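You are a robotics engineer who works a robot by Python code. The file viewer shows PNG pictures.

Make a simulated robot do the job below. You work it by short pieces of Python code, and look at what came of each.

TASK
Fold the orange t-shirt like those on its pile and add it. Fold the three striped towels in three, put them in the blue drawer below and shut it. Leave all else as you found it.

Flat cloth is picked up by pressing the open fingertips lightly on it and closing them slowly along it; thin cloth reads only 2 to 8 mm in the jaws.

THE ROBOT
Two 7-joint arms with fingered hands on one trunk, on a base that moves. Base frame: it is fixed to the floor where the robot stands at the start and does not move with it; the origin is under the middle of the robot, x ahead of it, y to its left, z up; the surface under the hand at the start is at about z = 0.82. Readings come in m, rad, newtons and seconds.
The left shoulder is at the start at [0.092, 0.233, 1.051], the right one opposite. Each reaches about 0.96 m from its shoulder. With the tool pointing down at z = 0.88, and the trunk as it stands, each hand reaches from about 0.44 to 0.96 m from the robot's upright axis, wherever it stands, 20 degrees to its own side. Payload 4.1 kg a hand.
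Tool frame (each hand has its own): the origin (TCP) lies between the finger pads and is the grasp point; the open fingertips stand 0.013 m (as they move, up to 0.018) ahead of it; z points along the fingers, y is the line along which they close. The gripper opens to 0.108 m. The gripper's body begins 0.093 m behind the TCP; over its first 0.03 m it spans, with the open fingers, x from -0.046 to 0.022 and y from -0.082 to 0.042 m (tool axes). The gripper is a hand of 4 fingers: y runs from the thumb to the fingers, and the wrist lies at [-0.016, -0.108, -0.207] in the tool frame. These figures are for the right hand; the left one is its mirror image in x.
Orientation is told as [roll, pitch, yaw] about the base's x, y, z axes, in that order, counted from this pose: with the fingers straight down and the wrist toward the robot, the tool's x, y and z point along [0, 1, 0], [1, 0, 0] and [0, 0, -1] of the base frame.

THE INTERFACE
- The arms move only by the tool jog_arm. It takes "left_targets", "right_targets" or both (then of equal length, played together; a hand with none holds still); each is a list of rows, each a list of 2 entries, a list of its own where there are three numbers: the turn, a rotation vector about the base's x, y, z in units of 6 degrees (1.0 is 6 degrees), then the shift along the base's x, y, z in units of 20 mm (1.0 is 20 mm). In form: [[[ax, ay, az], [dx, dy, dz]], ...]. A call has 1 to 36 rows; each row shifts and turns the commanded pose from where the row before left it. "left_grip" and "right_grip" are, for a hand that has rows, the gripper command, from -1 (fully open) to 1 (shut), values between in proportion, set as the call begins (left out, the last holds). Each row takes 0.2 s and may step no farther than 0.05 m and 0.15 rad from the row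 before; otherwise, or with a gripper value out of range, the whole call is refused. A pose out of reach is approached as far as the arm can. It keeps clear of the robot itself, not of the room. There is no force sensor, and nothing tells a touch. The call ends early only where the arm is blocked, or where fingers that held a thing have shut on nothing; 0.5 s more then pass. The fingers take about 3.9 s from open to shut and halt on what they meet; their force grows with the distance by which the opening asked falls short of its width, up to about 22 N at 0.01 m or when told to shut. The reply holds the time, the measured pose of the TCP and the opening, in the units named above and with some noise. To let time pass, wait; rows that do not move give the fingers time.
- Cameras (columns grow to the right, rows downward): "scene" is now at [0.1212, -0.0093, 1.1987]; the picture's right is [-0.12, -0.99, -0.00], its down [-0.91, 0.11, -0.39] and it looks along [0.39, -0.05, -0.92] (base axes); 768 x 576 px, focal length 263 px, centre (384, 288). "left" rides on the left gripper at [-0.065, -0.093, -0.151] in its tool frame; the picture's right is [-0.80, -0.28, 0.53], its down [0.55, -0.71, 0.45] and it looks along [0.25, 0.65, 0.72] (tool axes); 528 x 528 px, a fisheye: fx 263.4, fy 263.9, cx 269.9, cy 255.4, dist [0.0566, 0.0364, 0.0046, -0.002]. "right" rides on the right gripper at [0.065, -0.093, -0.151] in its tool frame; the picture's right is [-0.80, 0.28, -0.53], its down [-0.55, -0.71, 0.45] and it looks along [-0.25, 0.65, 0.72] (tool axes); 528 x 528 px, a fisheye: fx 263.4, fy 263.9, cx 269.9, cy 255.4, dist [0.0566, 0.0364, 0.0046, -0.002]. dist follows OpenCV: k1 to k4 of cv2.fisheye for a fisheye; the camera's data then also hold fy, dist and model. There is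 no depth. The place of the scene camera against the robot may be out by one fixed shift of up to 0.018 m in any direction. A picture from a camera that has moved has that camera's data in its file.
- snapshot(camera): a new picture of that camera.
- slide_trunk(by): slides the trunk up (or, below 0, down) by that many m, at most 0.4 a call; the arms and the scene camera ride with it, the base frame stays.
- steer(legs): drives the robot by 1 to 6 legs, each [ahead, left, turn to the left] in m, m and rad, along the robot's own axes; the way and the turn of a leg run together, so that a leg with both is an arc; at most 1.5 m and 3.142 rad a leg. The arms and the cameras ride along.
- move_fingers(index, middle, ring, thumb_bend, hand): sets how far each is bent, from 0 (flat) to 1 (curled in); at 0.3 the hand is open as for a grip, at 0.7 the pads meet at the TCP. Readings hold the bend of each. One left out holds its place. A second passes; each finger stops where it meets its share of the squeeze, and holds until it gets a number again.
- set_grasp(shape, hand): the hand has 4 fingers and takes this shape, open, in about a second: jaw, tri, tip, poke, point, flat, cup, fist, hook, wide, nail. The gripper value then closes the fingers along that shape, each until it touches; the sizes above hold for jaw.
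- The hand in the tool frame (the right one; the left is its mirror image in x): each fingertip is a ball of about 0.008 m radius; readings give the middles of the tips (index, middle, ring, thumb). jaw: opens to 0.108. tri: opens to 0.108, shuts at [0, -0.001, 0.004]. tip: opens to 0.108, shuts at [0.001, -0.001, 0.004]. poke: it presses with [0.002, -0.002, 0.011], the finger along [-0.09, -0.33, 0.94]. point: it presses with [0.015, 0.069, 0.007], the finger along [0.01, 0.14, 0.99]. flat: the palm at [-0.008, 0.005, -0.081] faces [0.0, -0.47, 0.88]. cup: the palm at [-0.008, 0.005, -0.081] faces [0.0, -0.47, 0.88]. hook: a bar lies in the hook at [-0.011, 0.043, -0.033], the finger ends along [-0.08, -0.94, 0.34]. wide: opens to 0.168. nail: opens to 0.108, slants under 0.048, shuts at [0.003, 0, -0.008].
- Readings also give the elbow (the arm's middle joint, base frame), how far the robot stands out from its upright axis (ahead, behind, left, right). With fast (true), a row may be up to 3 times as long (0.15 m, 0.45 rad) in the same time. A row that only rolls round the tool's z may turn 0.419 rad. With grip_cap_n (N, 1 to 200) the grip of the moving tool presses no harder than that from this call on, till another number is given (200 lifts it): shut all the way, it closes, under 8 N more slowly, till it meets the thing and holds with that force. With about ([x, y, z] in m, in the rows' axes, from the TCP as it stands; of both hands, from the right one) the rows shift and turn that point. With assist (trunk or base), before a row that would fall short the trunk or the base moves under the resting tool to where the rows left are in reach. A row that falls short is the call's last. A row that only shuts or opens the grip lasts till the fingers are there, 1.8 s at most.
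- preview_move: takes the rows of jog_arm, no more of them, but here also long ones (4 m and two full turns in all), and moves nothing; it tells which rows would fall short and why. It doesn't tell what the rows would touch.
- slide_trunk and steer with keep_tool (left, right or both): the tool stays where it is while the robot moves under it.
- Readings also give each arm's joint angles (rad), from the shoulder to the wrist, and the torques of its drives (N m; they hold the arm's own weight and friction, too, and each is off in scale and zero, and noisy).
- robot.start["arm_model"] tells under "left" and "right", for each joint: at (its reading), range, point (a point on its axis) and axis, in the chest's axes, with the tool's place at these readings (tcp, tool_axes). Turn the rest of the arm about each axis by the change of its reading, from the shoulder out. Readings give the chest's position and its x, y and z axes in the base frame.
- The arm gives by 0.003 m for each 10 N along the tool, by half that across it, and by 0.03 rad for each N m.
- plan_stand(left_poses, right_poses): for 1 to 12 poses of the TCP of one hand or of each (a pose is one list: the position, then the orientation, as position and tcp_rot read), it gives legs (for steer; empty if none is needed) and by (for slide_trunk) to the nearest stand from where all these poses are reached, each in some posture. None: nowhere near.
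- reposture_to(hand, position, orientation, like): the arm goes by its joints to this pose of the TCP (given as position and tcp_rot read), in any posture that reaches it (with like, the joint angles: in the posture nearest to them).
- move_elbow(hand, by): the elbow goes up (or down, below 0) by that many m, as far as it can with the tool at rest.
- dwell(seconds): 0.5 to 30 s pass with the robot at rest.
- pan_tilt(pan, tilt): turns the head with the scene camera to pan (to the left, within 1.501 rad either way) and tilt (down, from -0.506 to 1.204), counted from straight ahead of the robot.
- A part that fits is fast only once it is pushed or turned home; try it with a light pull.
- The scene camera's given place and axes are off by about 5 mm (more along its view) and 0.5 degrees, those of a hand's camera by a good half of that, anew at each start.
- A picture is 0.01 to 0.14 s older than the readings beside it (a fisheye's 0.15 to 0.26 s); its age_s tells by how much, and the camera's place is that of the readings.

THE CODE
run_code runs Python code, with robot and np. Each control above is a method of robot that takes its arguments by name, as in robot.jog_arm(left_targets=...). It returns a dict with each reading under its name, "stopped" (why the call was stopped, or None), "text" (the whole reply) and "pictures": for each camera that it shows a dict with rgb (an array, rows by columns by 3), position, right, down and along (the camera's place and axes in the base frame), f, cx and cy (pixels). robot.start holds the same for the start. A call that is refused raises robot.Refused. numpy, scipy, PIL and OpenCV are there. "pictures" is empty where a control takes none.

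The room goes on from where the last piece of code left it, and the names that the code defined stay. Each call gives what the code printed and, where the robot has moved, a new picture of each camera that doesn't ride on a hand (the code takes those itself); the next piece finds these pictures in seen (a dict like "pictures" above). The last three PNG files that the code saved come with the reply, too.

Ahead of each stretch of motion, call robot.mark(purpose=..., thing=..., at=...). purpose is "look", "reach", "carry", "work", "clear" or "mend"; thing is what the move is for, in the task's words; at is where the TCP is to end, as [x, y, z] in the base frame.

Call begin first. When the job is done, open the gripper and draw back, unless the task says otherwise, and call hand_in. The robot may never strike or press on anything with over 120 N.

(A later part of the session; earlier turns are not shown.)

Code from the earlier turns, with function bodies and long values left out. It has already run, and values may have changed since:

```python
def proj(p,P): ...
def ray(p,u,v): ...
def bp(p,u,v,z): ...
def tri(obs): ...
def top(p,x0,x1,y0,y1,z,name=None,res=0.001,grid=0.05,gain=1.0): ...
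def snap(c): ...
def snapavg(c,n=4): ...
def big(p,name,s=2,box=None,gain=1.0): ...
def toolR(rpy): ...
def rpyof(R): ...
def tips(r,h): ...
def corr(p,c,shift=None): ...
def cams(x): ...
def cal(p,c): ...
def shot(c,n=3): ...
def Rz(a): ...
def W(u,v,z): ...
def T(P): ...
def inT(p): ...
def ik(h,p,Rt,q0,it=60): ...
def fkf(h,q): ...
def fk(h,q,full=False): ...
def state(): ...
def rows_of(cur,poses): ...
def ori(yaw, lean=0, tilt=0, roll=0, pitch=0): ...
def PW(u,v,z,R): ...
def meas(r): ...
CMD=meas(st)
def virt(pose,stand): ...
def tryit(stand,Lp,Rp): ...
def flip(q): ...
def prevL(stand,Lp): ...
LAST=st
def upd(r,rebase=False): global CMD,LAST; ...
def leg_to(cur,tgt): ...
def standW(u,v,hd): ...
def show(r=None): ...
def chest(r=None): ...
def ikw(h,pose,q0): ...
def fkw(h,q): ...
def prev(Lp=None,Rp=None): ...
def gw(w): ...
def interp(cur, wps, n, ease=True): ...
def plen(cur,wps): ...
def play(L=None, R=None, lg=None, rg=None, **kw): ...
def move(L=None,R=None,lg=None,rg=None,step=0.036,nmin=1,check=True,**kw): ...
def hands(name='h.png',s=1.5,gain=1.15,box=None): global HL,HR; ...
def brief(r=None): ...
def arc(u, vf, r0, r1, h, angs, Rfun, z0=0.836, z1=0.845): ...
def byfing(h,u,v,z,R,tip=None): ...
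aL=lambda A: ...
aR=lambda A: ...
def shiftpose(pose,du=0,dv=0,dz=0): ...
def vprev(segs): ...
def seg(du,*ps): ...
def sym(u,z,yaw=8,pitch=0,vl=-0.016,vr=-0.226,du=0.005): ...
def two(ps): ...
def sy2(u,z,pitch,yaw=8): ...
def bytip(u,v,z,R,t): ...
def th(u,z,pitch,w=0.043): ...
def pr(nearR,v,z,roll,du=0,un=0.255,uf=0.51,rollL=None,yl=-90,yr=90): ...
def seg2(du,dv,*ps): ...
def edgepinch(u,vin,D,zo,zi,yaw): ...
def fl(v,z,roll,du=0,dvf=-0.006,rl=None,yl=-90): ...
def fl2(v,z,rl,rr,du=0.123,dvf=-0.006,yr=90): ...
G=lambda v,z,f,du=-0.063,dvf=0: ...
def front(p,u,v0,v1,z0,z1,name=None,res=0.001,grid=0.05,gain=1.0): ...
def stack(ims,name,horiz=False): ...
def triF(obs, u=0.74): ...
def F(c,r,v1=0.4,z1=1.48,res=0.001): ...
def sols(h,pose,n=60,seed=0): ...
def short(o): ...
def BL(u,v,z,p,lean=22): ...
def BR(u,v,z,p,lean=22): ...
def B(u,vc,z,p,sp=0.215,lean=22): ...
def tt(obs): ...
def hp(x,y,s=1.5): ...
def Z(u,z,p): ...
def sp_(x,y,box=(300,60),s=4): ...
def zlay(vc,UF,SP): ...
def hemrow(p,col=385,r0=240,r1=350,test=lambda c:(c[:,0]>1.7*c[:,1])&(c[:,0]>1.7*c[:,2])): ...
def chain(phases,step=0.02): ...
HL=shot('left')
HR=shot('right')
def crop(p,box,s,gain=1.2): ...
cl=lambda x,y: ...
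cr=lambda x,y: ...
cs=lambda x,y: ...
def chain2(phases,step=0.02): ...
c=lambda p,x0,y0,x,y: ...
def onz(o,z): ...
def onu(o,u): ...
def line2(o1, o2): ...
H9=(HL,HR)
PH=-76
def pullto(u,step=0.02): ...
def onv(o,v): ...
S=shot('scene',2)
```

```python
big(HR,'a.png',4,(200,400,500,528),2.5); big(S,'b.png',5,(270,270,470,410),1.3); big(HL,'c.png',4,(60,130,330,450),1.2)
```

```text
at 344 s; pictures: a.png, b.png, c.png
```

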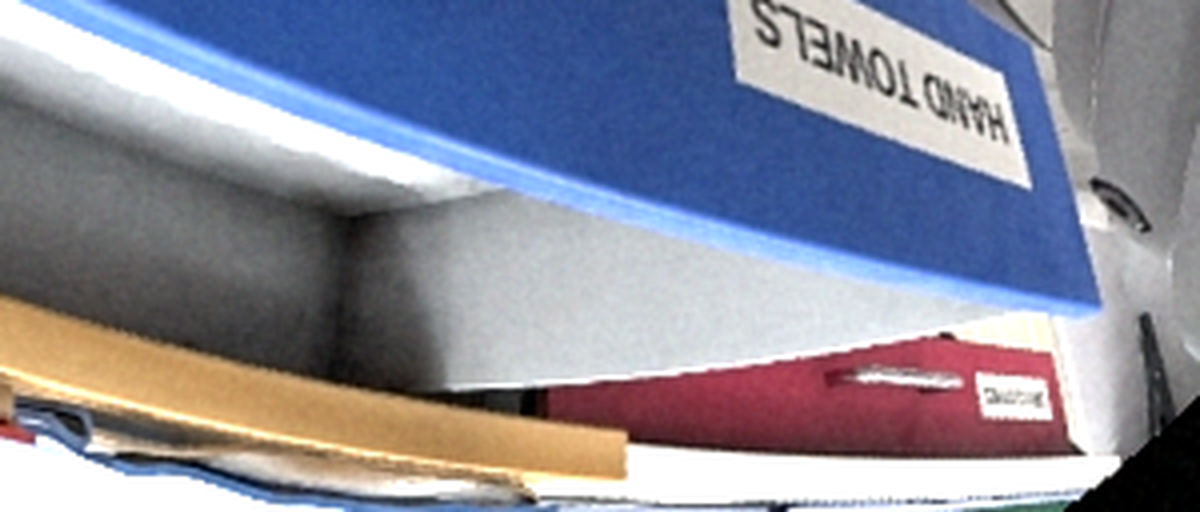

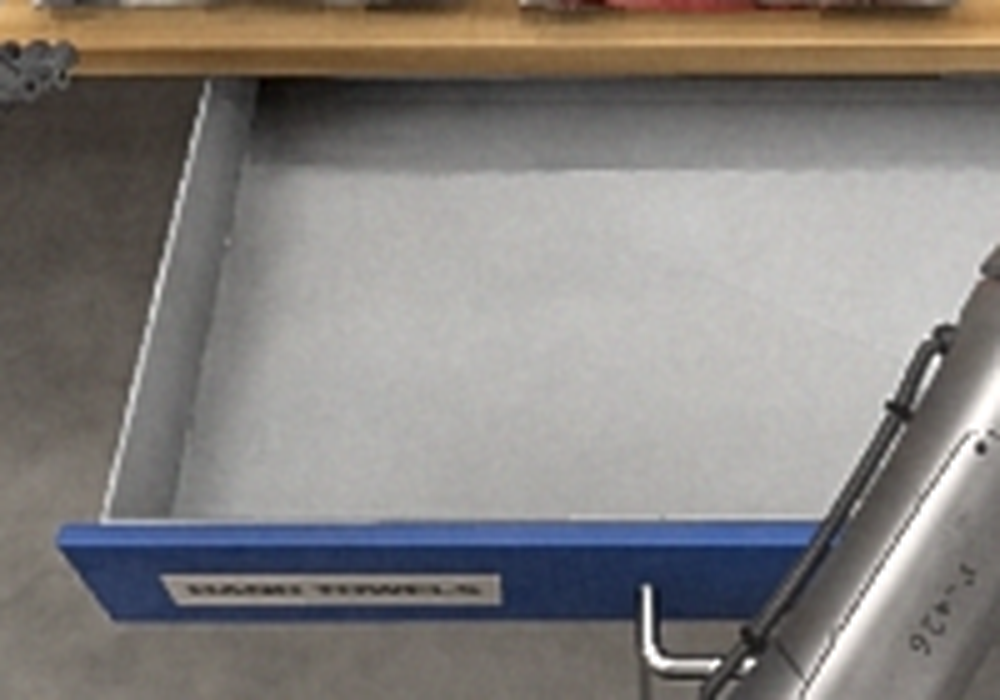

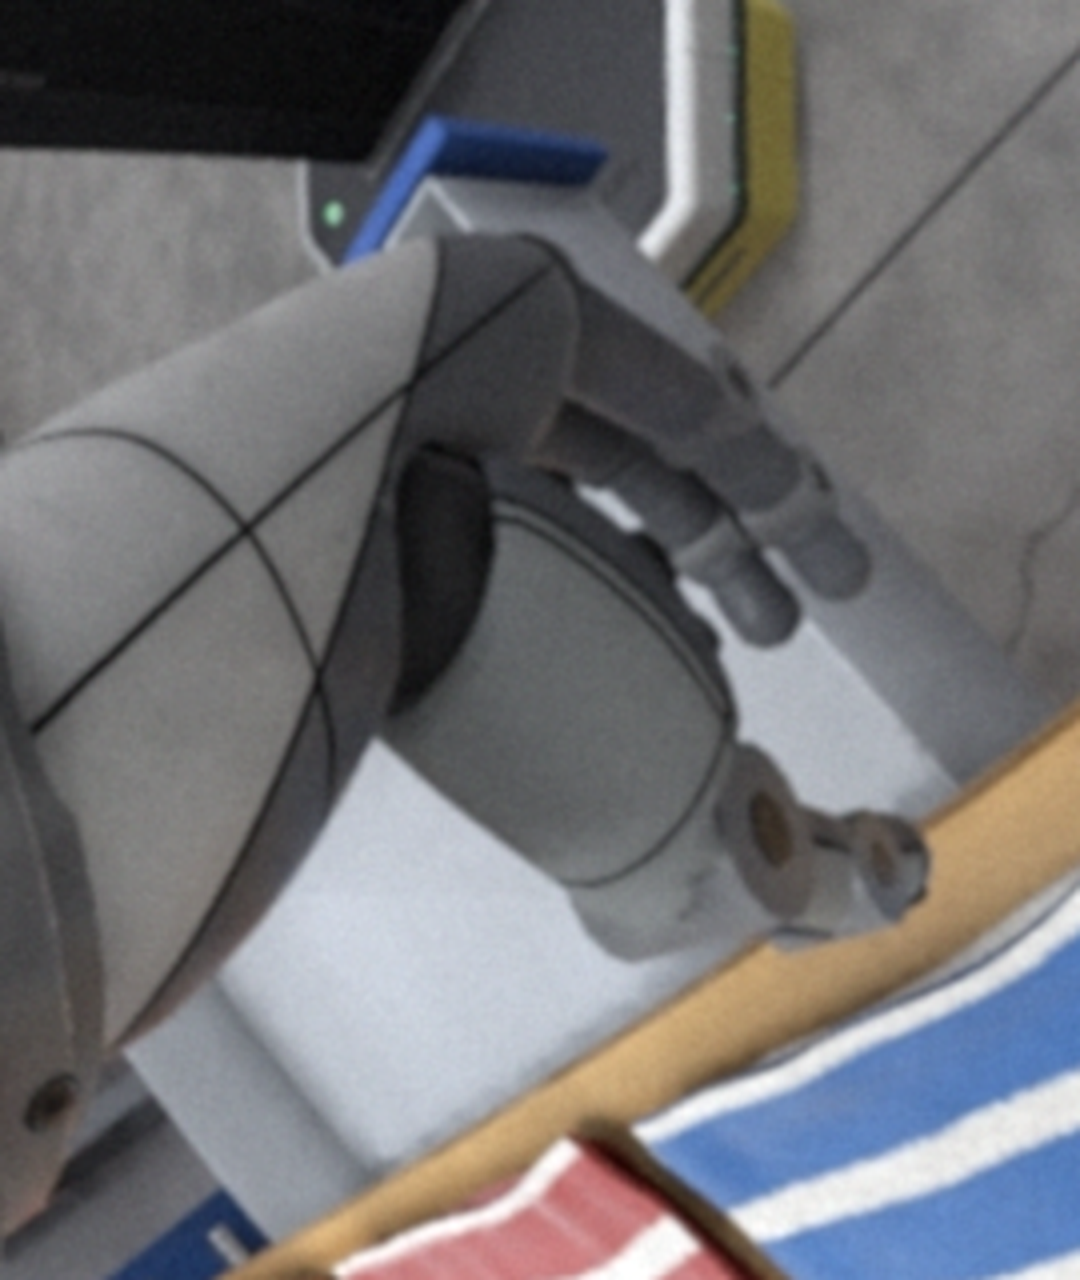

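```python
A=lambda x,y:(HR,200+x/4-0.375,400+y/4-0.375); Bs=lambda x,y:(S,270+x/5-0.4,270+y/5-0.4); C=lambda x,y:(HL,60+x/4-0.375,130+y/4-0.375)
print('back-left floor corner',tt([A(347,218),Bs(254,102)]))
print('front panel top-left outer',tt([A(1101,307),Bs(58,545),C(430,118)]))
print('front panel bottom-left',tt([A(1034,45),Bs(112,621),C(606,150)]))
print('box top-left front',tt([Bs(104,521),C(432,180)]))
print('floor line L',onz(Bs(172,515),0.69),onz(Bs(254,102),0.69))
print('right wall floor',onz(C(225,990),0.69),onz(C(375,1170),0.69),'top',onz(C(125,1050),0.775),onz(C(268,1240),0.775))
print('right from scene',onz((S,575,374),0.775),onz((S,548,372),0.69))
```

```text
back-left floor corner (array([0.22  , 0.1364, 0.6843]), [[3.0, -0.7], [1.4, -1.3]])
front panel top-left outer (array([-0.1564,  0.159 ,  0.7829]), [[0.1, 2.0], [0.3, 0.9], [1.4, 0.3]])
front panel bottom-left (array([-0.1547,  0.1608,  0.6825]), [[-2.3, -0.9], [-0.1, -0.4], [-1.3, -1.8]])
box top-left front (array([-0.1425,  0.1412,  0.7827]), [[-0.2, 0.1], [-0.0, 0.4]])
floor line L [-0.0994  0.137   0.69  ] [0.2087 0.1388 0.69  ]
right wall floor [-0.0398 -0.5421  0.69  ] [ 0.1422 -0.5317  0.69  ] top [-0.0468 -0.5677  0.775 ] [ 0.1303 -0.5738  0.775 ]
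right from scene [-0.1411 -0.5646  0.775 ] [-0.0994 -0.5546  0.69  ]
at 344 s; pictures: none, as the robot has not moved
```

```python
def AL(u,v,z,p,yaw=6,lean=4): return PW(u,v,z,Rz(np.radians(-yaw))@ori(0,lean=-lean,pitch=p))
def AR(u,v,z,p,yaw=6,lean=4): return PW(u,v,z,Rz(np.radians(yaw))@ori(0,lean=lean,pitch=p))
def AA(u,vc,z,p,sp=0.2): return (AL(u,vc+sp/2,z,p),AR(u,vc-sp/2,z,p))
a=AA(0,0,0,0); print('z left',T(a[0][1][:,2]),'y left',T(a[0][1][:,1]),'z right',T(a[1][1][:,2]))
Lt=[BL(0.09,0.205,0.91,-38,14),BL(0.09,0.205,0.91,-38,14),PW(0.06,0.21,0.93,ori(135,pitch=-22)),PW(0.04,0.21,0.94,ori(90,pitch=-15)),PW(0.05,0.21,0.93,ori(45,pitch=-12)),AL(0.07,0.21,0.92,-12)]
Rt=[BR(-0.22,-0.212,0.735,PH,0),BR(-0.21,-0.212,0.85,-55,0),PW(-0.13,-0.19,0.92,ori(-135,pitch=-28)),PW(-0.06,-0.13,0.94,ori(-90,pitch=-15)),PW(0.0,-0.07,0.93,ori(-45,pitch=-12)),AR(0.07,0.0,0.92,-12)]
print(short(prev(Lt,Rt)))
b=T([*LAST['robot x, y, heading'][:2],0])
def job(un,v0,v1,zf=0.687): return [AA(un+0.015,v0,0.836,-10),AA(un+0.03,v0,0.837,-24),AA(un+0.03,v0,0.97,-35),AA(0.08,v1,0.95,-45),AA(0.095,v1,zf+0.125,-45),AA(-0.01,v1,zf+0.025,-15),AA(-0.02,v1,0.88,-10)]
for u0 in (-0.52,-0.47,-0.43):
    print(u0,short(vprev([(0,0,Lt,Rt),seg2(u0-b[0],0,*job(0.165,0.11,-0.05))])))
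    print('   ',short(vprev([(0,0,Lt,Rt),seg2(u0-b[0],0,*job(0.165,-0.19,-0.365))])))
    print('   ',short(vprev([(0,0,Lt,Rt),seg2(u0-b[0],0,*job(0.375,-0.205,-0.05))])))
```

```text
z left [-0.0073 -0.0694 -0.9976] y left [ 0.9945 -0.1045  0.    ] z right [-0.0073  0.0694 -0.9976]
every row is in reach
-0.52 left hand would fall short: row 10, 11, 12, 13 (row 10: joint 5, 7 at its end (1 is at the shoulder); short by 0.027 m and 0.035 rad; another posture  | right hand would fall short: row 11, 12 (row 11: joint 3, 5 at its end (1 is at the shoulder); short by 0.058 m and 0.0 rad; another posture of the ar
    left hand would fall short: row 11 (row 11: the arm would meet the robot's body; short by 0.007 m and 0.0 rad; the last pose is in reach with the trun
    left hand would fall short: row 7, 8, 10, 11, 12, 13 (row 7: joint 4, 7 at its end (1 is at the shoulder); short by 0.022 m and 0.0 rad; another postu | right hand would fall short: row 7, 8, 10, 11, 12, 13 (row 7: joint 7 at its end (1 is at the shoulder); short by 0.028 m and 0.0 rad; another posture
-0.47 left hand would fall short: row 10, 11, 12, 13 (row 10: joint 5, 7 at its end (1 is at the shoulder); short by 0.034 m and 0.035 rad; another posture  | right hand would fall short: row 11 (row 11: joint 3, 5 at its end (1 is at the shoulder); short by 0.013 m and 0.017 rad; another posture of the arm 
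    left hand would fall short: row 11 (row 11: the arm would meet the robot's body; short by 0.022 m and 0.0 rad; the last pose is in reach with the trun
    left hand would fall short: row 10, 11, 12, 13 (row 10: joint 3, 5 at its end (1 is at the shoulder); short by 0.226 m and 0.122 rad; another posture  | right hand would fall short: row 10, 11, 12, 13 (row 10: joint 5, 7 at its end (1 is at the shoulder); short by 0.242 m and 0.122 rad; another posture
-0.43 left hand would fall short: row 10, 11, 12, 13 (row 10: joint 5, 7 at its end (1 is at the shoulder); short by 0.034 m and 0.035 rad; the last pose is
    left hand would fall short: row 11 (row 11: the arm would meet the robot's body; short by 0.039 m and 0.0 rad; the last pose is in reach with the trun | right hand would fall short: row 8 (row 8: joint 5 at its end (1 is at the shoulder); short by 0.006 m and 0.105 rad; another posture of the arm reach
    left hand would fall short: row 10, 11, 12, 13 (row 10: joint 3, 5 at its end (1 is at the shoulder); short by 0.203 m and 0.105 rad; the last pose is | right hand would fall short: row 10, 11, 12, 13 (row 10: joint 5, 7 at its end (1 is at the shoulder); short by 0.248 m and 0.122 rad; another posture
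at 344 s; pictures: scene
```

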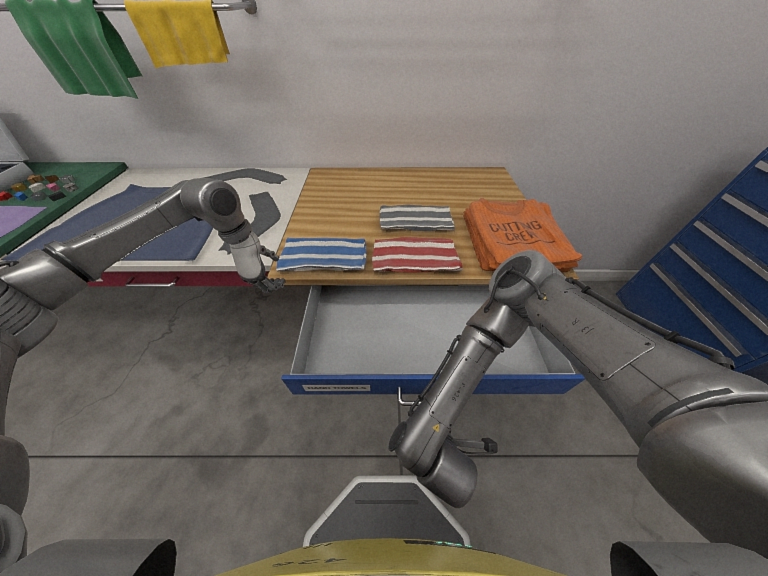

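```python
def lst(nm,pose,h,du=0,dz=0,n=30,k=5):
    s=sols(h,shiftpose(pose,-du,0,-dz),n); print(nm,h,len(s))
    for m,q,e in s[:k]: print('    ',round(m,2),np.round(q,2),np.round(e,2))
du=0.1
for nm,ps in {'A pick':AA(0.18,-0.1,0.836,-12),'A pick far':AA(0.39,-0.1,0.836,-15),'A lift':AA(0.1,-0.1,0.96,-35),'A touch':AA(0.095,-0.1,0.812,-40),'A end':AA(-0.01,-0.1,0.712,-15)}.items():
    lst(nm,ps[0],'left',du)
for nm,ps in {'B pick':B(0.18,-0.1,0.836,-12,0.2,5),'B pick far':B(0.39,-0.1,0.836,-15,0.2,5)}.items():
    for du,dz in ((0.1,0),(0.2,0),(0.2,-0.1)): lst(nm+str((du,dz)),ps[0],'left',du,dz,k=2)
```

```text
A pick left 10
     0.61 [ 0.41  0.35 -0.66  1.9   0.01 -1.29  0.8 ] [-0.31  0.24  0.88]
     0.58 [ 0.63  0.65 -1.03  1.93  0.1  -1.22  1.24] [-0.25  0.33  0.97]
     0.32 [ 1.55  0.76 -2.24  1.93  0.07 -0.94  2.4 ] [-0.11  0.29  1.25]
     0.11 [ 0.77  0.74 -0.87  1.84 -2.76  1.17 -2.08] [-0.21  0.35  1.03]
     0.1 [ 0.29 -0.3  -0.09  1.84 -0.24 -1.28  0.02] [-0.37  0.02  0.87]
A pick far left 14
     0.96 [ 1.18  0.56 -1.55  1.15  0.39 -0.61  1.52] [-0.12  0.25  1.1 ]
     0.6 [ 0.81  0.2  -0.52  1.08  0.15 -0.86  0.63] [-0.18  0.16  0.97]
     0.46 [ 1.44  0.54 -2.11  1.13  0.3  -0.42  2.12] [-0.1   0.22  1.18]
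     0.34 [ 1.03  0.48 -0.84  0.93 -2.53  0.69 -2.51] [-0.13  0.24  1.06]
     0.26 [ 0.82 -0.14  0.13  1.02 -0.13 -0.87  0.12] [-0.2   0.05  0.97]
A lift left 5
     0.21 [ 0.09  0.   -0.51  2.3  -0.37 -1.18  0.37] [-0.43  0.13  0.83]
     0.2 [ 0.31  0.49 -0.83  2.31 -0.4  -1.3   0.99] [-0.35  0.3   0.89]
     0.19 [ 0.53  0.73 -1.09  2.32 -0.39 -1.37  1.35] [-0.28  0.36  0.96]
     0.05 [ 0.01 -0.36 -0.34  2.31 -0.32 -1.13 -0.07] [-0.46  0.    0.86]
     0.04 [ 1.78  0.71 -2.52  2.36 -0.21 -1.59  2.69] [-0.11  0.25  1.32]
A touch left 12
     0.6 [-0.    0.37 -0.75  1.91 -0.85 -0.71  1.22] [-0.47  0.26  0.85]
     0.6 [ 0.05  0.45 -0.83  1.91 -0.87 -0.78  1.34] [-0.45  0.29  0.86]
     0.6 [ 0.13  0.53 -0.93  1.92 -0.88 -0.86  1.46] [-0.42  0.32  0.87]
     0.27 [ 1.22  0.67 -2.3   1.98 -0.51 -1.63  2.5 ] [-0.13  0.29  1.12]
     0.25 [ 0.41  0.75 -1.    2.19  2.61  1.14 -1.75] [-0.32  0.37  0.95]
A end left 5
     0.49 [ 0.05  0.55 -1.05  2.02 -0.51 -1.08  1.26] [-0.45  0.32  0.87]
     0.42 [-0.32  0.02 -0.56  2.02 -0.41 -0.87  0.42] [-0.59  0.13  0.84]
     0.05 [ 1.28  0.5  -2.52  2.08 -0.22 -1.5   2.71] [-0.11  0.24  1.12]
     0.04 [ 1.29  0.5  -2.53  2.08 -0.22 -1.5   2.72] [-0.11  0.23  1.12]
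     0.04 [-0.43 -0.36 -0.34  2.05 -0.24 -0.83 -0.15] [-0.6  -0.    0.87]
B pick(0.1, 0) left 11
     0.53 [ 1.52  0.49 -2.03  0.92 -0.74  1.34  0.41] [-0.09  0.19  1.21]
     0.31 [ 1.21  0.47 -1.22  0.86 -1.48  1.69  0.55] [-0.11  0.21  1.11]
B pick(0.2, 0) left 8
     0.66 [ 1.35  0.68 -1.65  1.37 -1.16  1.34  0.79] [-0.11  0.27  1.18]
     0.53 [ 1.57  0.64 -2.04  1.4  -0.85  1.12  0.65] [-0.1   0.24  1.25]
B pick(0.2, -0.1) left 8
     0.65 [ 1.58  0.76 -1.76  1.48 -0.97  1.36  0.8 ] [-0.11  0.28  1.27]
     0.57 [ 1.72  0.74 -1.99  1.5  -0.8   1.23  0.7 ] [-0.11  0.26  1.31]
B pick far(0.1, 0) left 0
B pick far(0.2, 0) left 0
B pick far(0.2, -0.1) left 7
     0.19 [ 1.63 -0.04  2.09  0.53  1.4   1.81 -0.22] [-0.1   0.04  1.21]
     0.19 [ 1.5   0.25 -1.21  0.54  1.74 -1.81 -2.59] [-0.09  0.1   1.2 ]
at 344 s; pictures: none, as the robot has not moved
```

```python
h9=lambda x,y:((H9[0],x/1.5-0.17,y/1.5-0.17) if x<792 else (H9[1],x/1.5-528-0.17,y/1.5-0.17))
print('col foot L',tt([h9(393,183),h9(1246,253)])[0]-[-0.229,0.088,0],'R',tt([h9(347,266),h9(1197,166)])[0]-[-0.229,0.088,0])
print('col collar L',tt([h9(78,140),h9(1527,252)])[0]-[-0.229,0.088,0],'R',tt([h9(72,282),h9(1530,85)])[0]-[-0.229,0.088,0])
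def BB(u,vc,z,p,sp=0.205,ln=5): return B(u,vc,z,p,sp,ln)
def jobB(un,v0,v1,zf=0.687,p0=-12): return [BB(un-0.02,v0,0.88,-22),BB(un+0.012,v0,0.836,p0),BB(un+0.028,v0,0.837,-24),BB(un+0.02,v0,0.95,-45),BB(0.06,v1,0.92,-62),BB(0.10,v1,zf+0.115,-65),BB(0.005,v1,zf+0.03,-30),BB(-0.025,v1,zf+0.035,-22),BB(-0.02,v1,0.86,-22)]
Lt=[CMD['left']]*3; Rt=[BR(-0.22,-0.212,0.735,PH,0),BR(-0.21,-0.212,0.86,-50,5),BR(0.05,-0.1,0.92,-35,8)]
def vp(u0,v0,dz,ps):
    L=[shiftpose(p[0],-(u0-b[0]),-(v0-b[1]),-dz) for p in ps]; R=[shiftpose(p[1],-(u0-b[0]),-(v0-b[1]),-dz) for p in ps]
    return short(prev(Lt+L,Rt+R))
for u0,dz in ((-0.46,0),(-0.40,-0.05),(-0.36,-0.08),(-0.32,-0.08),(-0.30,0)):
    print(u0,dz,'blue',vp(u0,-0.1,dz,jobB(0.165,0.11,-0.05)))
    print('   red',vp(u0,-0.1,dz,jobB(0.163,-0.19,-0.365)))
    print('   grey',vp(u0,-0.1,dz,jobB(0.372,-0.205,-0.05,p0=-15)))
```

```text
col foot L [-0.0705  0.1234  0.2491] R [-0.0743 -0.1092  0.2412]
col collar L [-0.1003  0.0949  0.8729] R [-0.1088 -0.0941  0.8775]
-0.46 0 blue every row is in reach
   red every row is in reach
   grey left hand would fall short: row 4, 5, 6, 7 (row 4: joint 4 at its end (1 is at the shoulder); short by 0.077 m and 0.087 rad; another posture of the a | right hand would fall short: row 4, 5, 6, 7 (row 4: joint 4 at its end (1 is at the shoulder); short by 0.041 m and 0.035 rad; another posture of the 
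-0.4 -0.05 blue every row is in reach
   red every row is in reach
   grey left hand would fall short: row 4, 5, 6, 7 (row 4: joint 4 at its end (1 is at the shoulder); short by 0.006 m and 0.0 rad; another posture of the arm | right hand would fall short: row 5, 6 (row 5: joint 4 at its end (1 is at the shoulder); short by 0.029 m and 0.07 rad; another posture of the arm rea
-0.36 -0.08 blue left hand would fall short: row 8, 9 (row 8: joint 4, 6 at its end (1 is at the shoulder); short by 0.022 m and 0.035 rad; another posture of the arm 
   red every row is in reach
   grey left hand would fall short: row 5, 6, 8, 9 (row 5: joint 4 at its end (1 is at the shoulder); short by 0.023 m and 0.052 rad; another posture of the a
-0.32 -0.08 blue left hand would fall short: row 8, 9, 10 (row 8: joint 4, 6 at its end (1 is at the shoulder); short by 0.071 m and 0.105 rad; another posture of the 
   red right hand would fall short: row 8, 9 (row 8: joint 3, 4 at its end (1 is at the shoulder); short by 0.038 m and 0.052 rad; another posture of the arm
   grey left hand would fall short: row 8, 9 (row 8: joint 4 at its end (1 is at the shoulder); short by 0.047 m and 0.035 rad; another posture of the arm rea
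-0.3 0 blue left hand would fall short: row 8, 9 (row 8: joint 4 at its end (1 is at the shoulder); short by 0.088 m and 0.122 rad; another posture of the arm rea
   red right hand would fall short: row 8 (row 8: joint 4 at its end (1 is at the shoulder); short by 0.076 m and 0.105 rad; another posture of the arm reach
   grey left hand would fall short: row 8, 9 (row 8: joint 4 at its end (1 is at the shoulder); short by 0.053 m and 0.035 rad; another posture of the arm rea
at 344 s; pictures: scene
```

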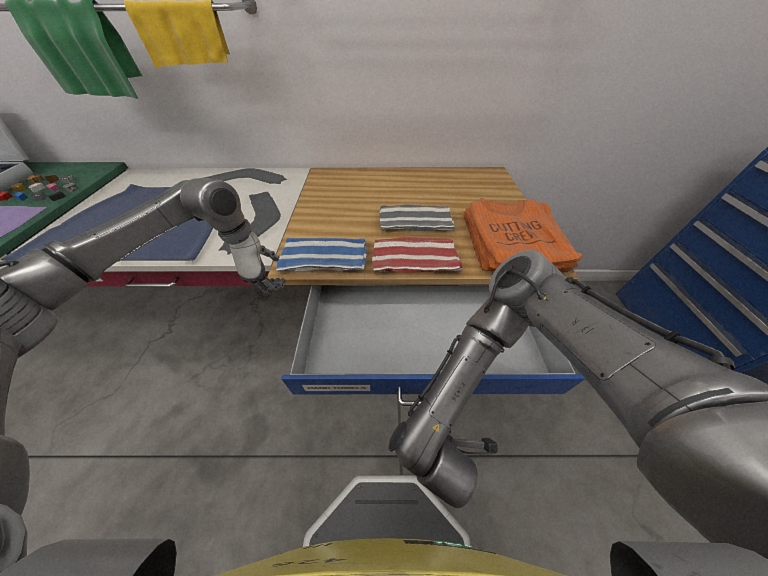

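```python
robot.mark(purpose='clear',thing='blue drawer',at=[float(x) for x in W(-0.22,-0.212,0.735)])
hold=BR(-0.18,-0.212,0.7225,PH,0)
Rs=[hold]*4+[BR(-0.19,-0.212,0.725,PH,0),BR(-0.208,-0.212,0.730,PH,0),BR(-0.224,-0.212,0.742,PH+2,0)]
o=prev(None,Rs); print(o)
r=play(None,Rs,rg=gw(0.042))
Rw=[BR(-0.228,-0.21,0.80,-62,2),BR(-0.19,-0.19,0.875,-48,3),BR(-0.06,-0.08,0.91,-32,2),BR(0.06,0.011,0.895,-18,0)]
Lw=[BL(0.06,0.211,0.895,-18,0)]
robot.mark(purpose='reach',thing='blue striped towel',at=[float(x) for x in W(0.175,0.011,0.836)])
r=move(Lw,Rw,step=0.036)
leg=leg_to(np.array(LAST['robot x, y, heading']),standW(-0.464,-0.097,-0.4))
print(leg)
r=upd(robot.steer(legs=[leg]),rebase=True); show()
S=shot('scene',2); hands()
stack([top(inT(p),0.08,0.43,-0.1,0.32,0.835,None,res=0.0007,gain=1.3) for p in (HL,HR,S)],'a.png',True)
```

```text
every row is in reach
[0.10016119980626831, 0.001000644567835126, -0.000684379564527493]
t 351.7 base [-0.462 -0.095] -0.1 chest z 1.21
left tcp [0.1591 0.2143 0.8946] cmd [0.1591 0.2143 0.8946] rpy [   0.1   17.9 -179.9] w 0.042 bend [0.53, 0.53, 0.53, 0.54]
   tips [[0.1318, 0.2218, 0.8813], [0.1322, 0.2039, 0.881], [0.1297, 0.1861, 0.8839], [0.1891, 0.212, 0.9012]] 
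   q [1.059, 0.942, -1.018, 1.255, -1.604, 1.798, 0.501] tau [24.22, 14.83, 5.02, 2.55, 0.84, 0.4, -0.2]
right tcp [0.1604 0.0137 0.8941] cmd [0.1604 0.0137 0.8941] rpy [   0.2   17.8 -179.9] w 0.042 bend [0.55, 0.55, 0.54, 0.55]
   tips [[0.1353, 0.0048, 0.882], [0.1355, 0.0233, 0.8811], [0.1327, 0.0426, 0.8849], [0.1889, 0.0152, 0.9]] 
   q [1.571, 0.106, -1.669, 0.67, -1.052, 1.517, 0.782] tau [28.97, 8.35, 6.48, -0.47, 1.14, 0.56, 0.01]
at 352 s; pictures: scene, h.png, a.png
```

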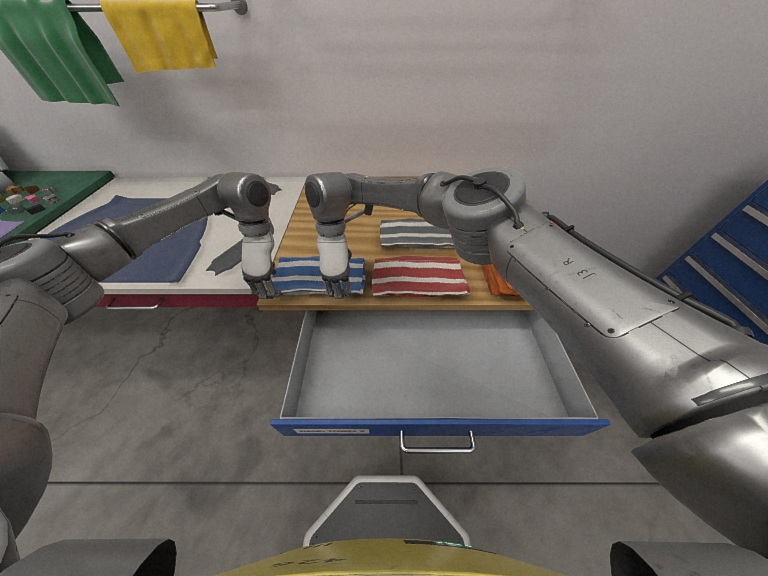

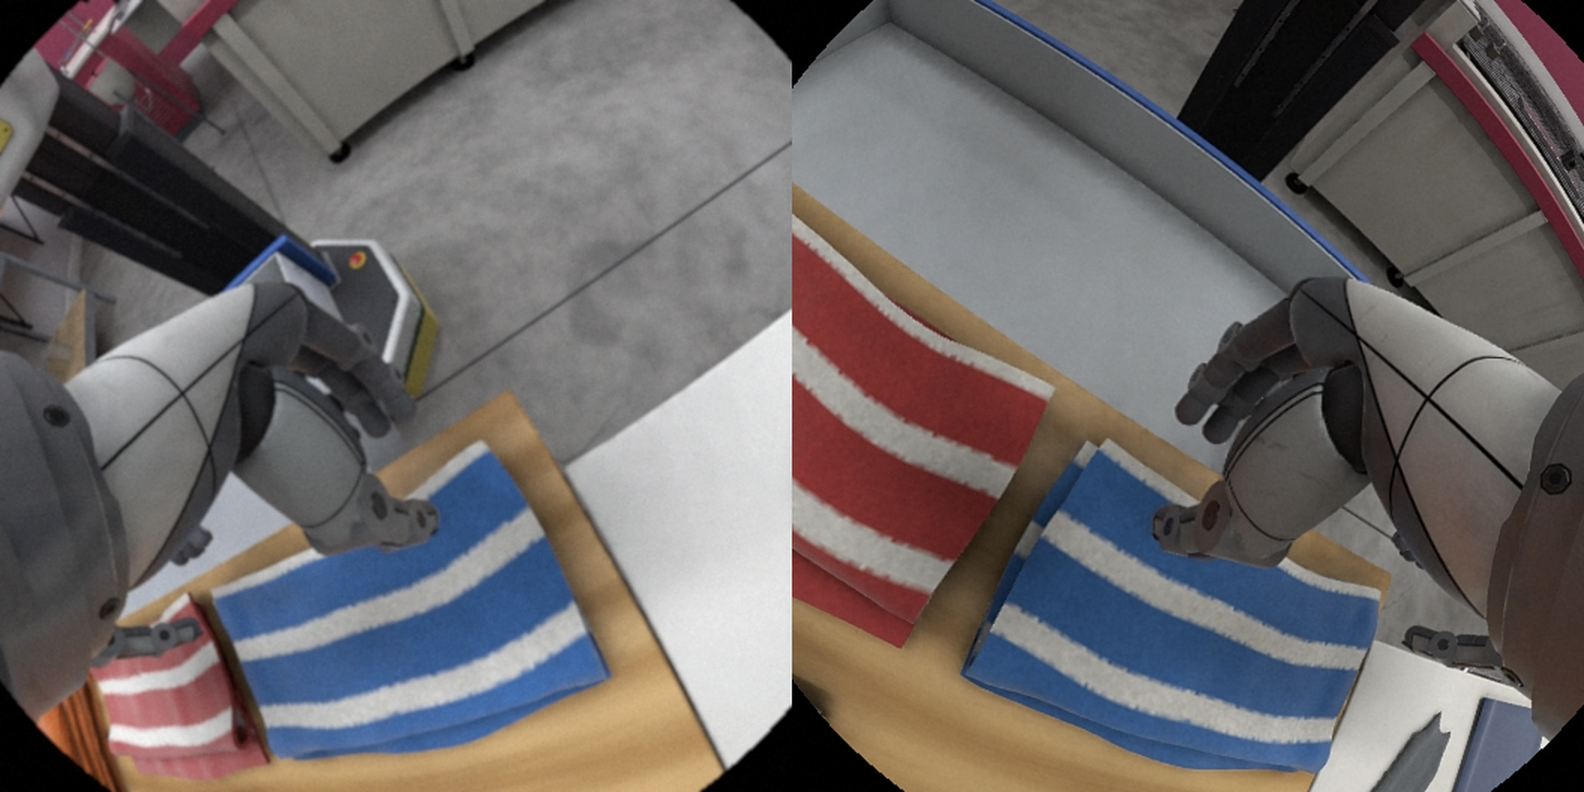

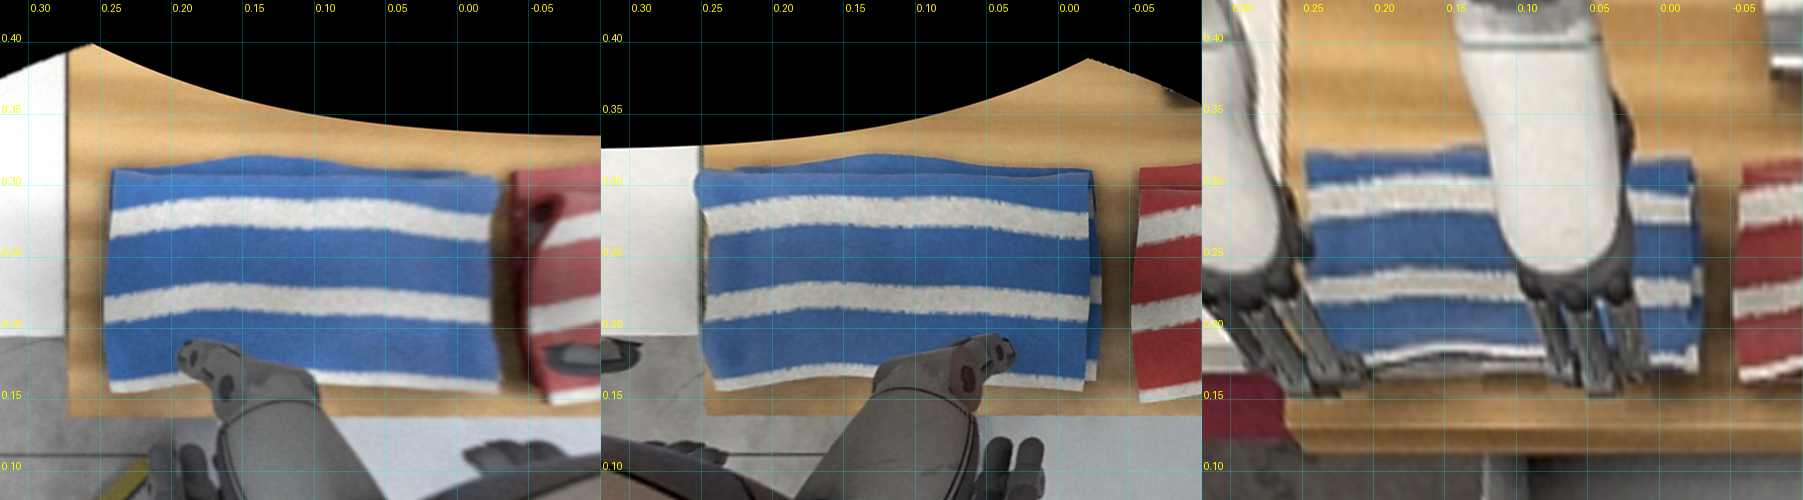

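```python
def Bp(ut,vc,D,zo,zi,sp=0.2):
    p=-np.degrees(np.arcsin((zi-zo)/D)); R=ori(180,pitch=p)
    mid=np.array([ut-0.5*np.sqrt(D*D-(zi-zo)**2),0,(zi+zo)/2])-R@np.array([0,0,0.004])
    return (PW(mid[0],vc+sp/2,mid[2],R),PW(mid[0],vc-sp/2,mid[2],R))
vc=0.112; UT=0.2035
closing=[Bp(UT,vc,D,0.8268,0.8385) for D in (0.055,0.0495,0.044,0.0385,0.033,0.029,0.027,0.027)]
down=[Bp(UT-0.002,vc,0.058,0.850,0.863),Bp(UT,vc,0.058,0.8268,0.8385)]
print(prev(*two(down+closing)))
robot.mark(purpose='reach',thing='blue striped towel',at=[float(x) for x in closing[-1][1][0]])
r=move(*two(down),step=0.013); show()
hands(s=2.6,box=(170,200,400,420))
```

```text
right hand would fall short: row 2 (row 2: joint 4 at its end (1 is at the shoulder); short by 0.017 m and 0.017 rad; another posture of the arm reaches the last pose; with assist the robot looks for a place from which the rows are in reach)
Traceback (most recent call last):
  File "code133", line 10, in <module>
    r=move(*two(down),step=0.013); show()
  File "code16", line 36, in move
    if 'every row is in reach' not in o: raise RuntimeError(o)
                                         ^^^^^^^^^^^^^^^^^^^^^
RuntimeError: right hand would fall short: row 4, 5 (row 4: joint 4 at its end (1 is at the shoulder); short by 0.006 m and 0.0 rad; another posture of the arm reaches the last pose; with assist the robot looks for a place from which the rows are in reach)
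at 352 s; pictures: scene
```

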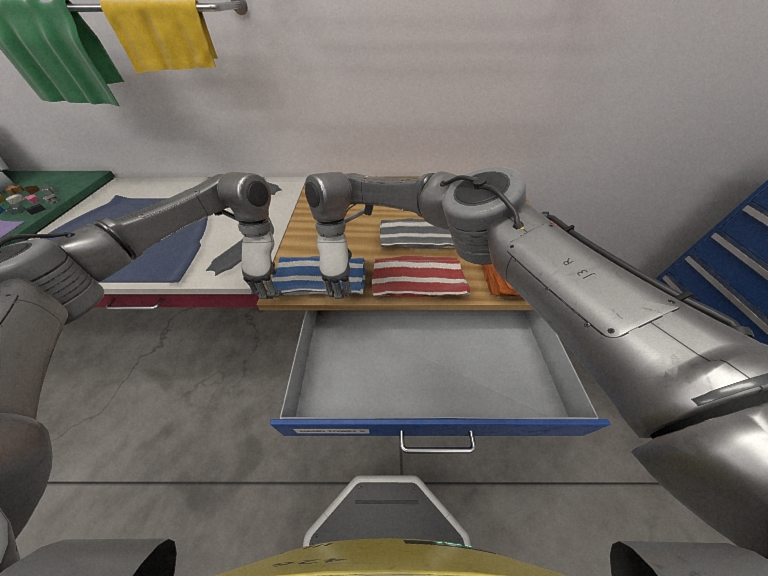

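```python
b=T([*LAST['robot x, y, heading'][:2],0])
def vp(u0,v0,dz,ps):
    L=[shiftpose(p[0],-(u0-b[0]),-(v0-b[1]),-dz) for p in ps]; R=[shiftpose(p[1],-(u0-b[0]),-(v0-b[1]),-dz) for p in ps]
    return short(prev(L,R))
def place(v1,zf=0.687): return [BB(0.06,v1,0.92,-62,0.2),BB(0.10,v1,zf+0.115,-65,0.2),BB(0.005,v1,zf+0.03,-30,0.2),BB(-0.025,v1,zf+0.035,-22,0.2),BB(-0.02,v1,0.86,-22,0.2)]
for u0,v0 in ((-0.435,-0.08),(-0.42,-0.08),(-0.435,-0.05)):
    print(u0,v0,vp(u0,v0,0,down+closing[::3]+[BB(0.18,vc,0.95,-45,0.2)]+place(-0.05)+[BB(0.15,-0.19,0.89,-18,0.2,0),Bp(UT,-0.19,0.058,0.8268,0.8385),Bp(UT,-0.19,0.027,0.8268,0.8385),BB(0.18,-0.19,0.95,-45,0.2)]+place(-0.365)))
    for h,k in(('left',0),('right',1)):
        q,e=ikw(h,shiftpose(down[1][k],-(u0-b[0]),-(v0-b[1])),LAST[h+'_joint angles']); print('   ',h,np.round(q,2))
```

```text
-0.435 -0.08 every row is in reach
    left [ 1.03  0.83 -1.07  1.11 -1.61  1.8   0.46]
    right [ 1.46  0.05 -1.7   0.51 -1.03  1.57  0.66]
-0.42 -0.08 every row is in reach
    left [ 1.01  0.86 -1.06  1.18 -1.6   1.8   0.5 ]
    right [ 1.46  0.09 -1.69  0.64 -1.04  1.53  0.73]
-0.435 -0.05 every row is in reach
    left [ 1.04  0.78 -1.07  1.12 -1.61  1.8   0.51]
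    right [ 1.45  0.15 -1.69  0.65 -1.04  1.53  0.69]
at 352 s; pictures: scene
```

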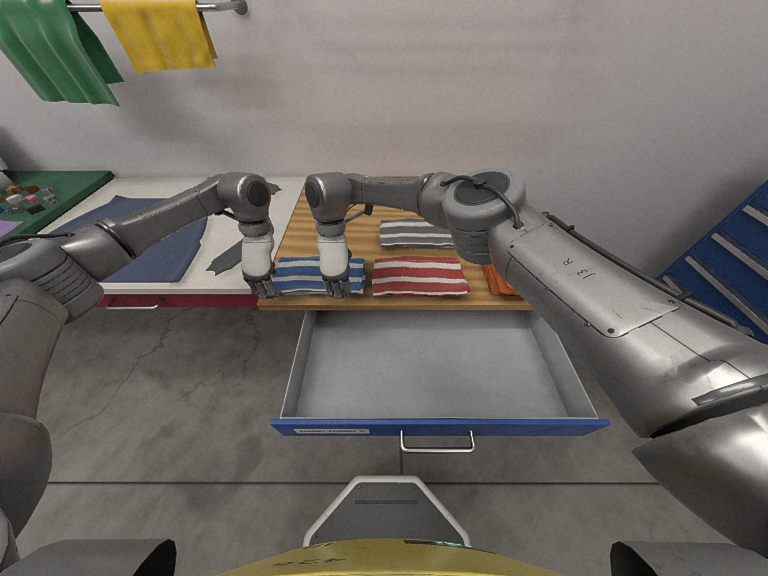

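```python
leg=leg_to(np.array(LAST['robot x, y, heading']),standW(-0.422,-0.09,-0.1))
r=upd(robot.steer(legs=[leg],keep_tool='both'),rebase=True)
r=move(*two(down),step=0.013); show()
hands(s=2.6,box=(130,200,400,420))
```

```text
t 355.0 base [-0.424 -0.094] 0.0 chest z 1.2102
left tcp [0.1729 0.2123 0.8383] cmd [0.1743 0.212  0.8366] rpy [   0.    11.5 -179.9] w 0.0422 bend [0.54, 0.53, 0.53, 0.54]
   tips [[0.1448, 0.2216, 0.8286], [0.1447, 0.202, 0.8277], [0.1425, 0.1842, 0.8309], [0.2037, 0.2094, 0.8412]] 
   q [1.004, 0.88, -1.065, 1.19, -1.597, 1.798, 0.48] tau [23.1, 11.0, 3.81, 2.56, 0.72, -0.05, -0.32]
right tcp [0.1735 0.0118 0.8382] cmd [0.1743 0.012  0.8366] rpy [  -0.1   11.6 -180. ] w 0.042 bend [0.55, 0.55, 0.54, 0.55]
   tips [[0.1472, 0.003, 0.8288], [0.1473, 0.0215, 0.8281], [0.145, 0.0408, 0.8322], [0.2024, 0.0134, 0.841]] 
   q [1.468, 0.066, -1.686, 0.607, -1.033, 1.536, 0.731] tau [26.17, 5.83, 4.97, -0.84, 0.74, 0.5, -0.03]
at 355 s; pictures: scene, h.png
```

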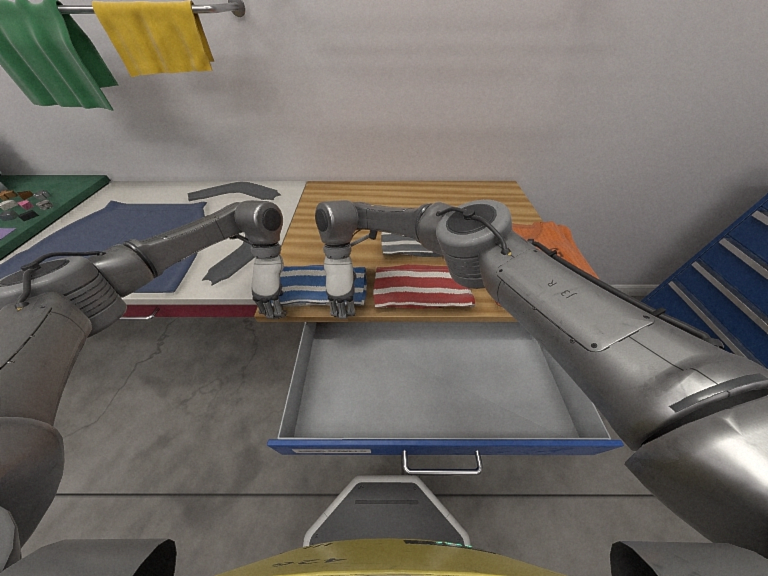

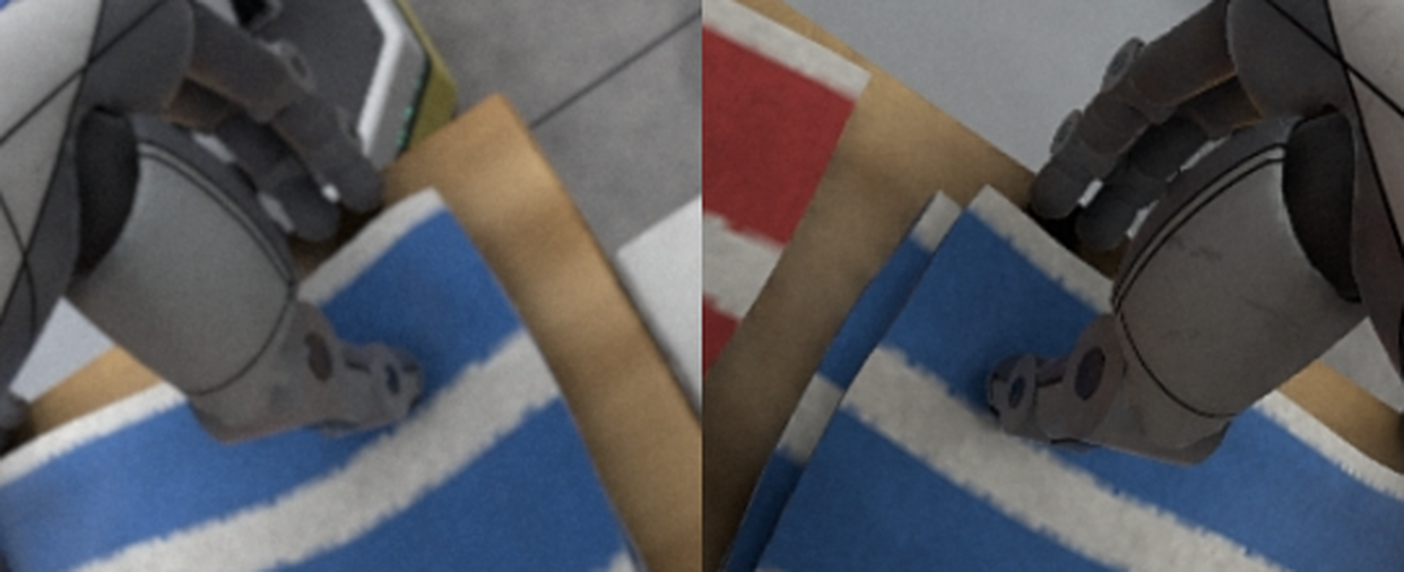

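```python
closing=[Bp(UT,vc,D,zo,0.839) for D,zo in ((0.055,0.827),(0.0495,0.827),(0.044,0.827),(0.0385,0.827),(0.033,0.827),(0.029,0.8272),(0.027,0.8275),(0.027,0.8275))]
r=play(*two(closing),lg=1,rg=1); show()
hands(s=2.6,box=(130,200,400,420))
S=shot('scene',2); big(S,'a.png',6,(240,250,390,330),1.2)
```

```text
t 357.1 base [-0.424 -0.094] 0.0 chest z 1.21
left tcp [0.1893 0.2115 0.8376] cmd [0.1896 0.212  0.8369] rpy [  0.1  25.2 179.9] w 0.0 bend [0.7, 0.7, 0.71, 0.7]
   tips [[0.1891, 0.221, 0.8319], [0.1866, 0.202, 0.8304], [0.1888, 0.1843, 0.8368], [0.2044, 0.2117, 0.8394]] 
   q [0.958, 0.958, -1.031, 1.377, -1.7, 1.606, 0.562] tau [22.09, 16.26, 5.07, 1.74, 0.34, 0.54, -0.21]
right tcp [0.189  0.0126 0.8372] cmd [0.1896 0.012  0.8369] rpy [   0.1   25.1 -180. ] w 0.0 bend [0.7, 0.7, 0.71, 0.7]
   tips [[0.1876, 0.0029, 0.8313], [0.1873, 0.0234, 0.8292], [0.1882, 0.04, 0.8357], [0.2037, 0.0125, 0.839]] 
   q [1.522, 0.148, -1.719, 0.855, -1.171, 1.306, 0.904] tau [27.4, 7.93, 6.57, -1.06, 0.73, 0.81, 0.08]
at 358 s; pictures: scene, h.png, a.png
```

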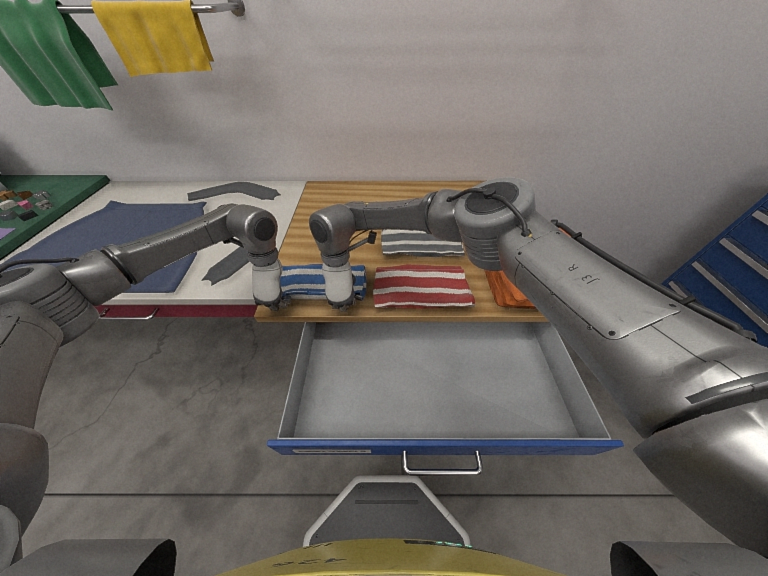

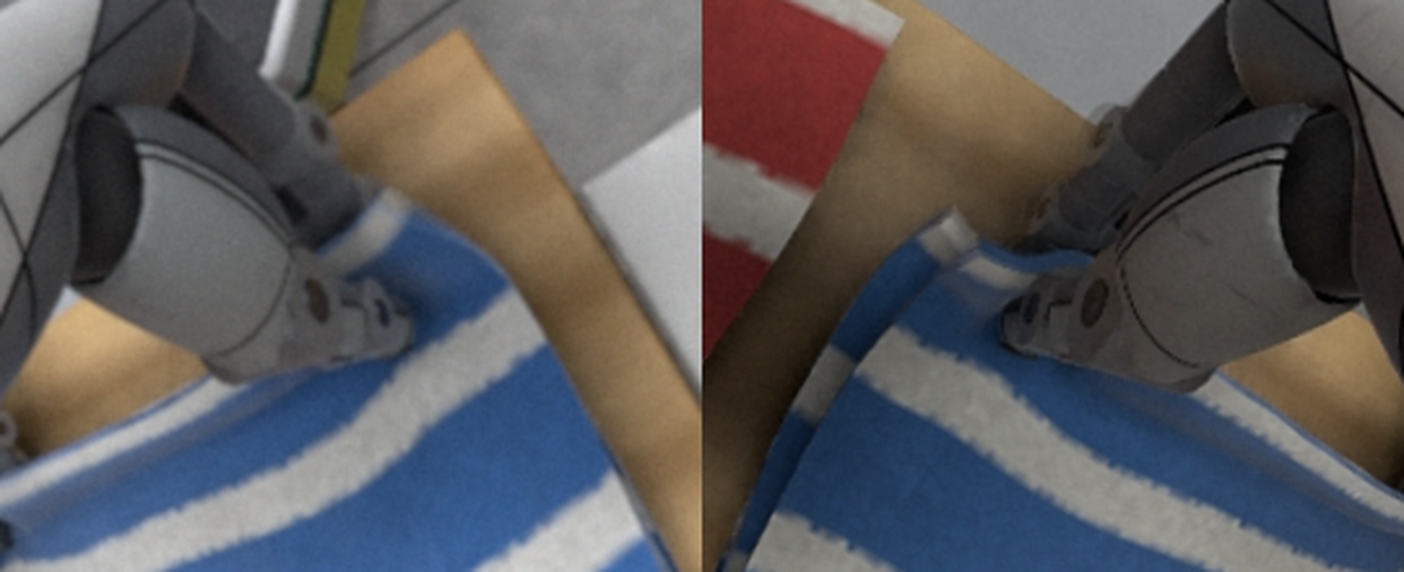

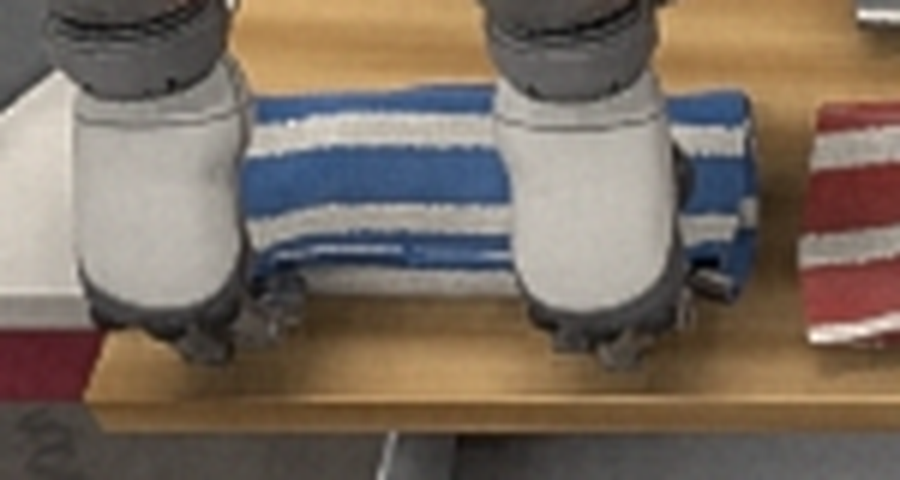

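```python
BA=lambda u,v,z,p: B(u,v,z,p,0.2,0)
robot.mark(purpose='carry',thing='blue striped towel',at=[float(x) for x in BA(0.005,-0.05,0.717,-30)[1][0]])
r=move(*two([BA(0.188,vc,0.86,-33),BA(0.185,vc,0.895,-45)]),step=0.018); brief()
hands(s=2.2,box=(110,170,420,470))
S=shot('scene',2); big(S,'a.png',6,(240,220,390,330),1.3)
```

```text
left tcp [0.1848 0.2118 0.8946] cmd [0.185 0.212 0.895] w 0.0 tipz [0.89   0.8875 0.8939 0.9006] tool [ 0.002   0.0045  0.0054  0.0046 -0.0119  0.0034] tau [20.1, 16.58, 5.79, 1.52, 0.43, 0.67, -0.19]
right tcp [0.1846 0.0128 0.895 ] cmd [0.185 0.012 0.895] w 0.0 tipz [0.8891 0.8884 0.8943 0.9   ] tool [ 0.0042  0.0042  0.0037  0.0056 -0.0121  0.005 ] tau [25.97, 9.14, 7.72, -1.95, 0.71, 0.92, 0.15]
at 360 s; pictures: scene, h.png, a.png
```

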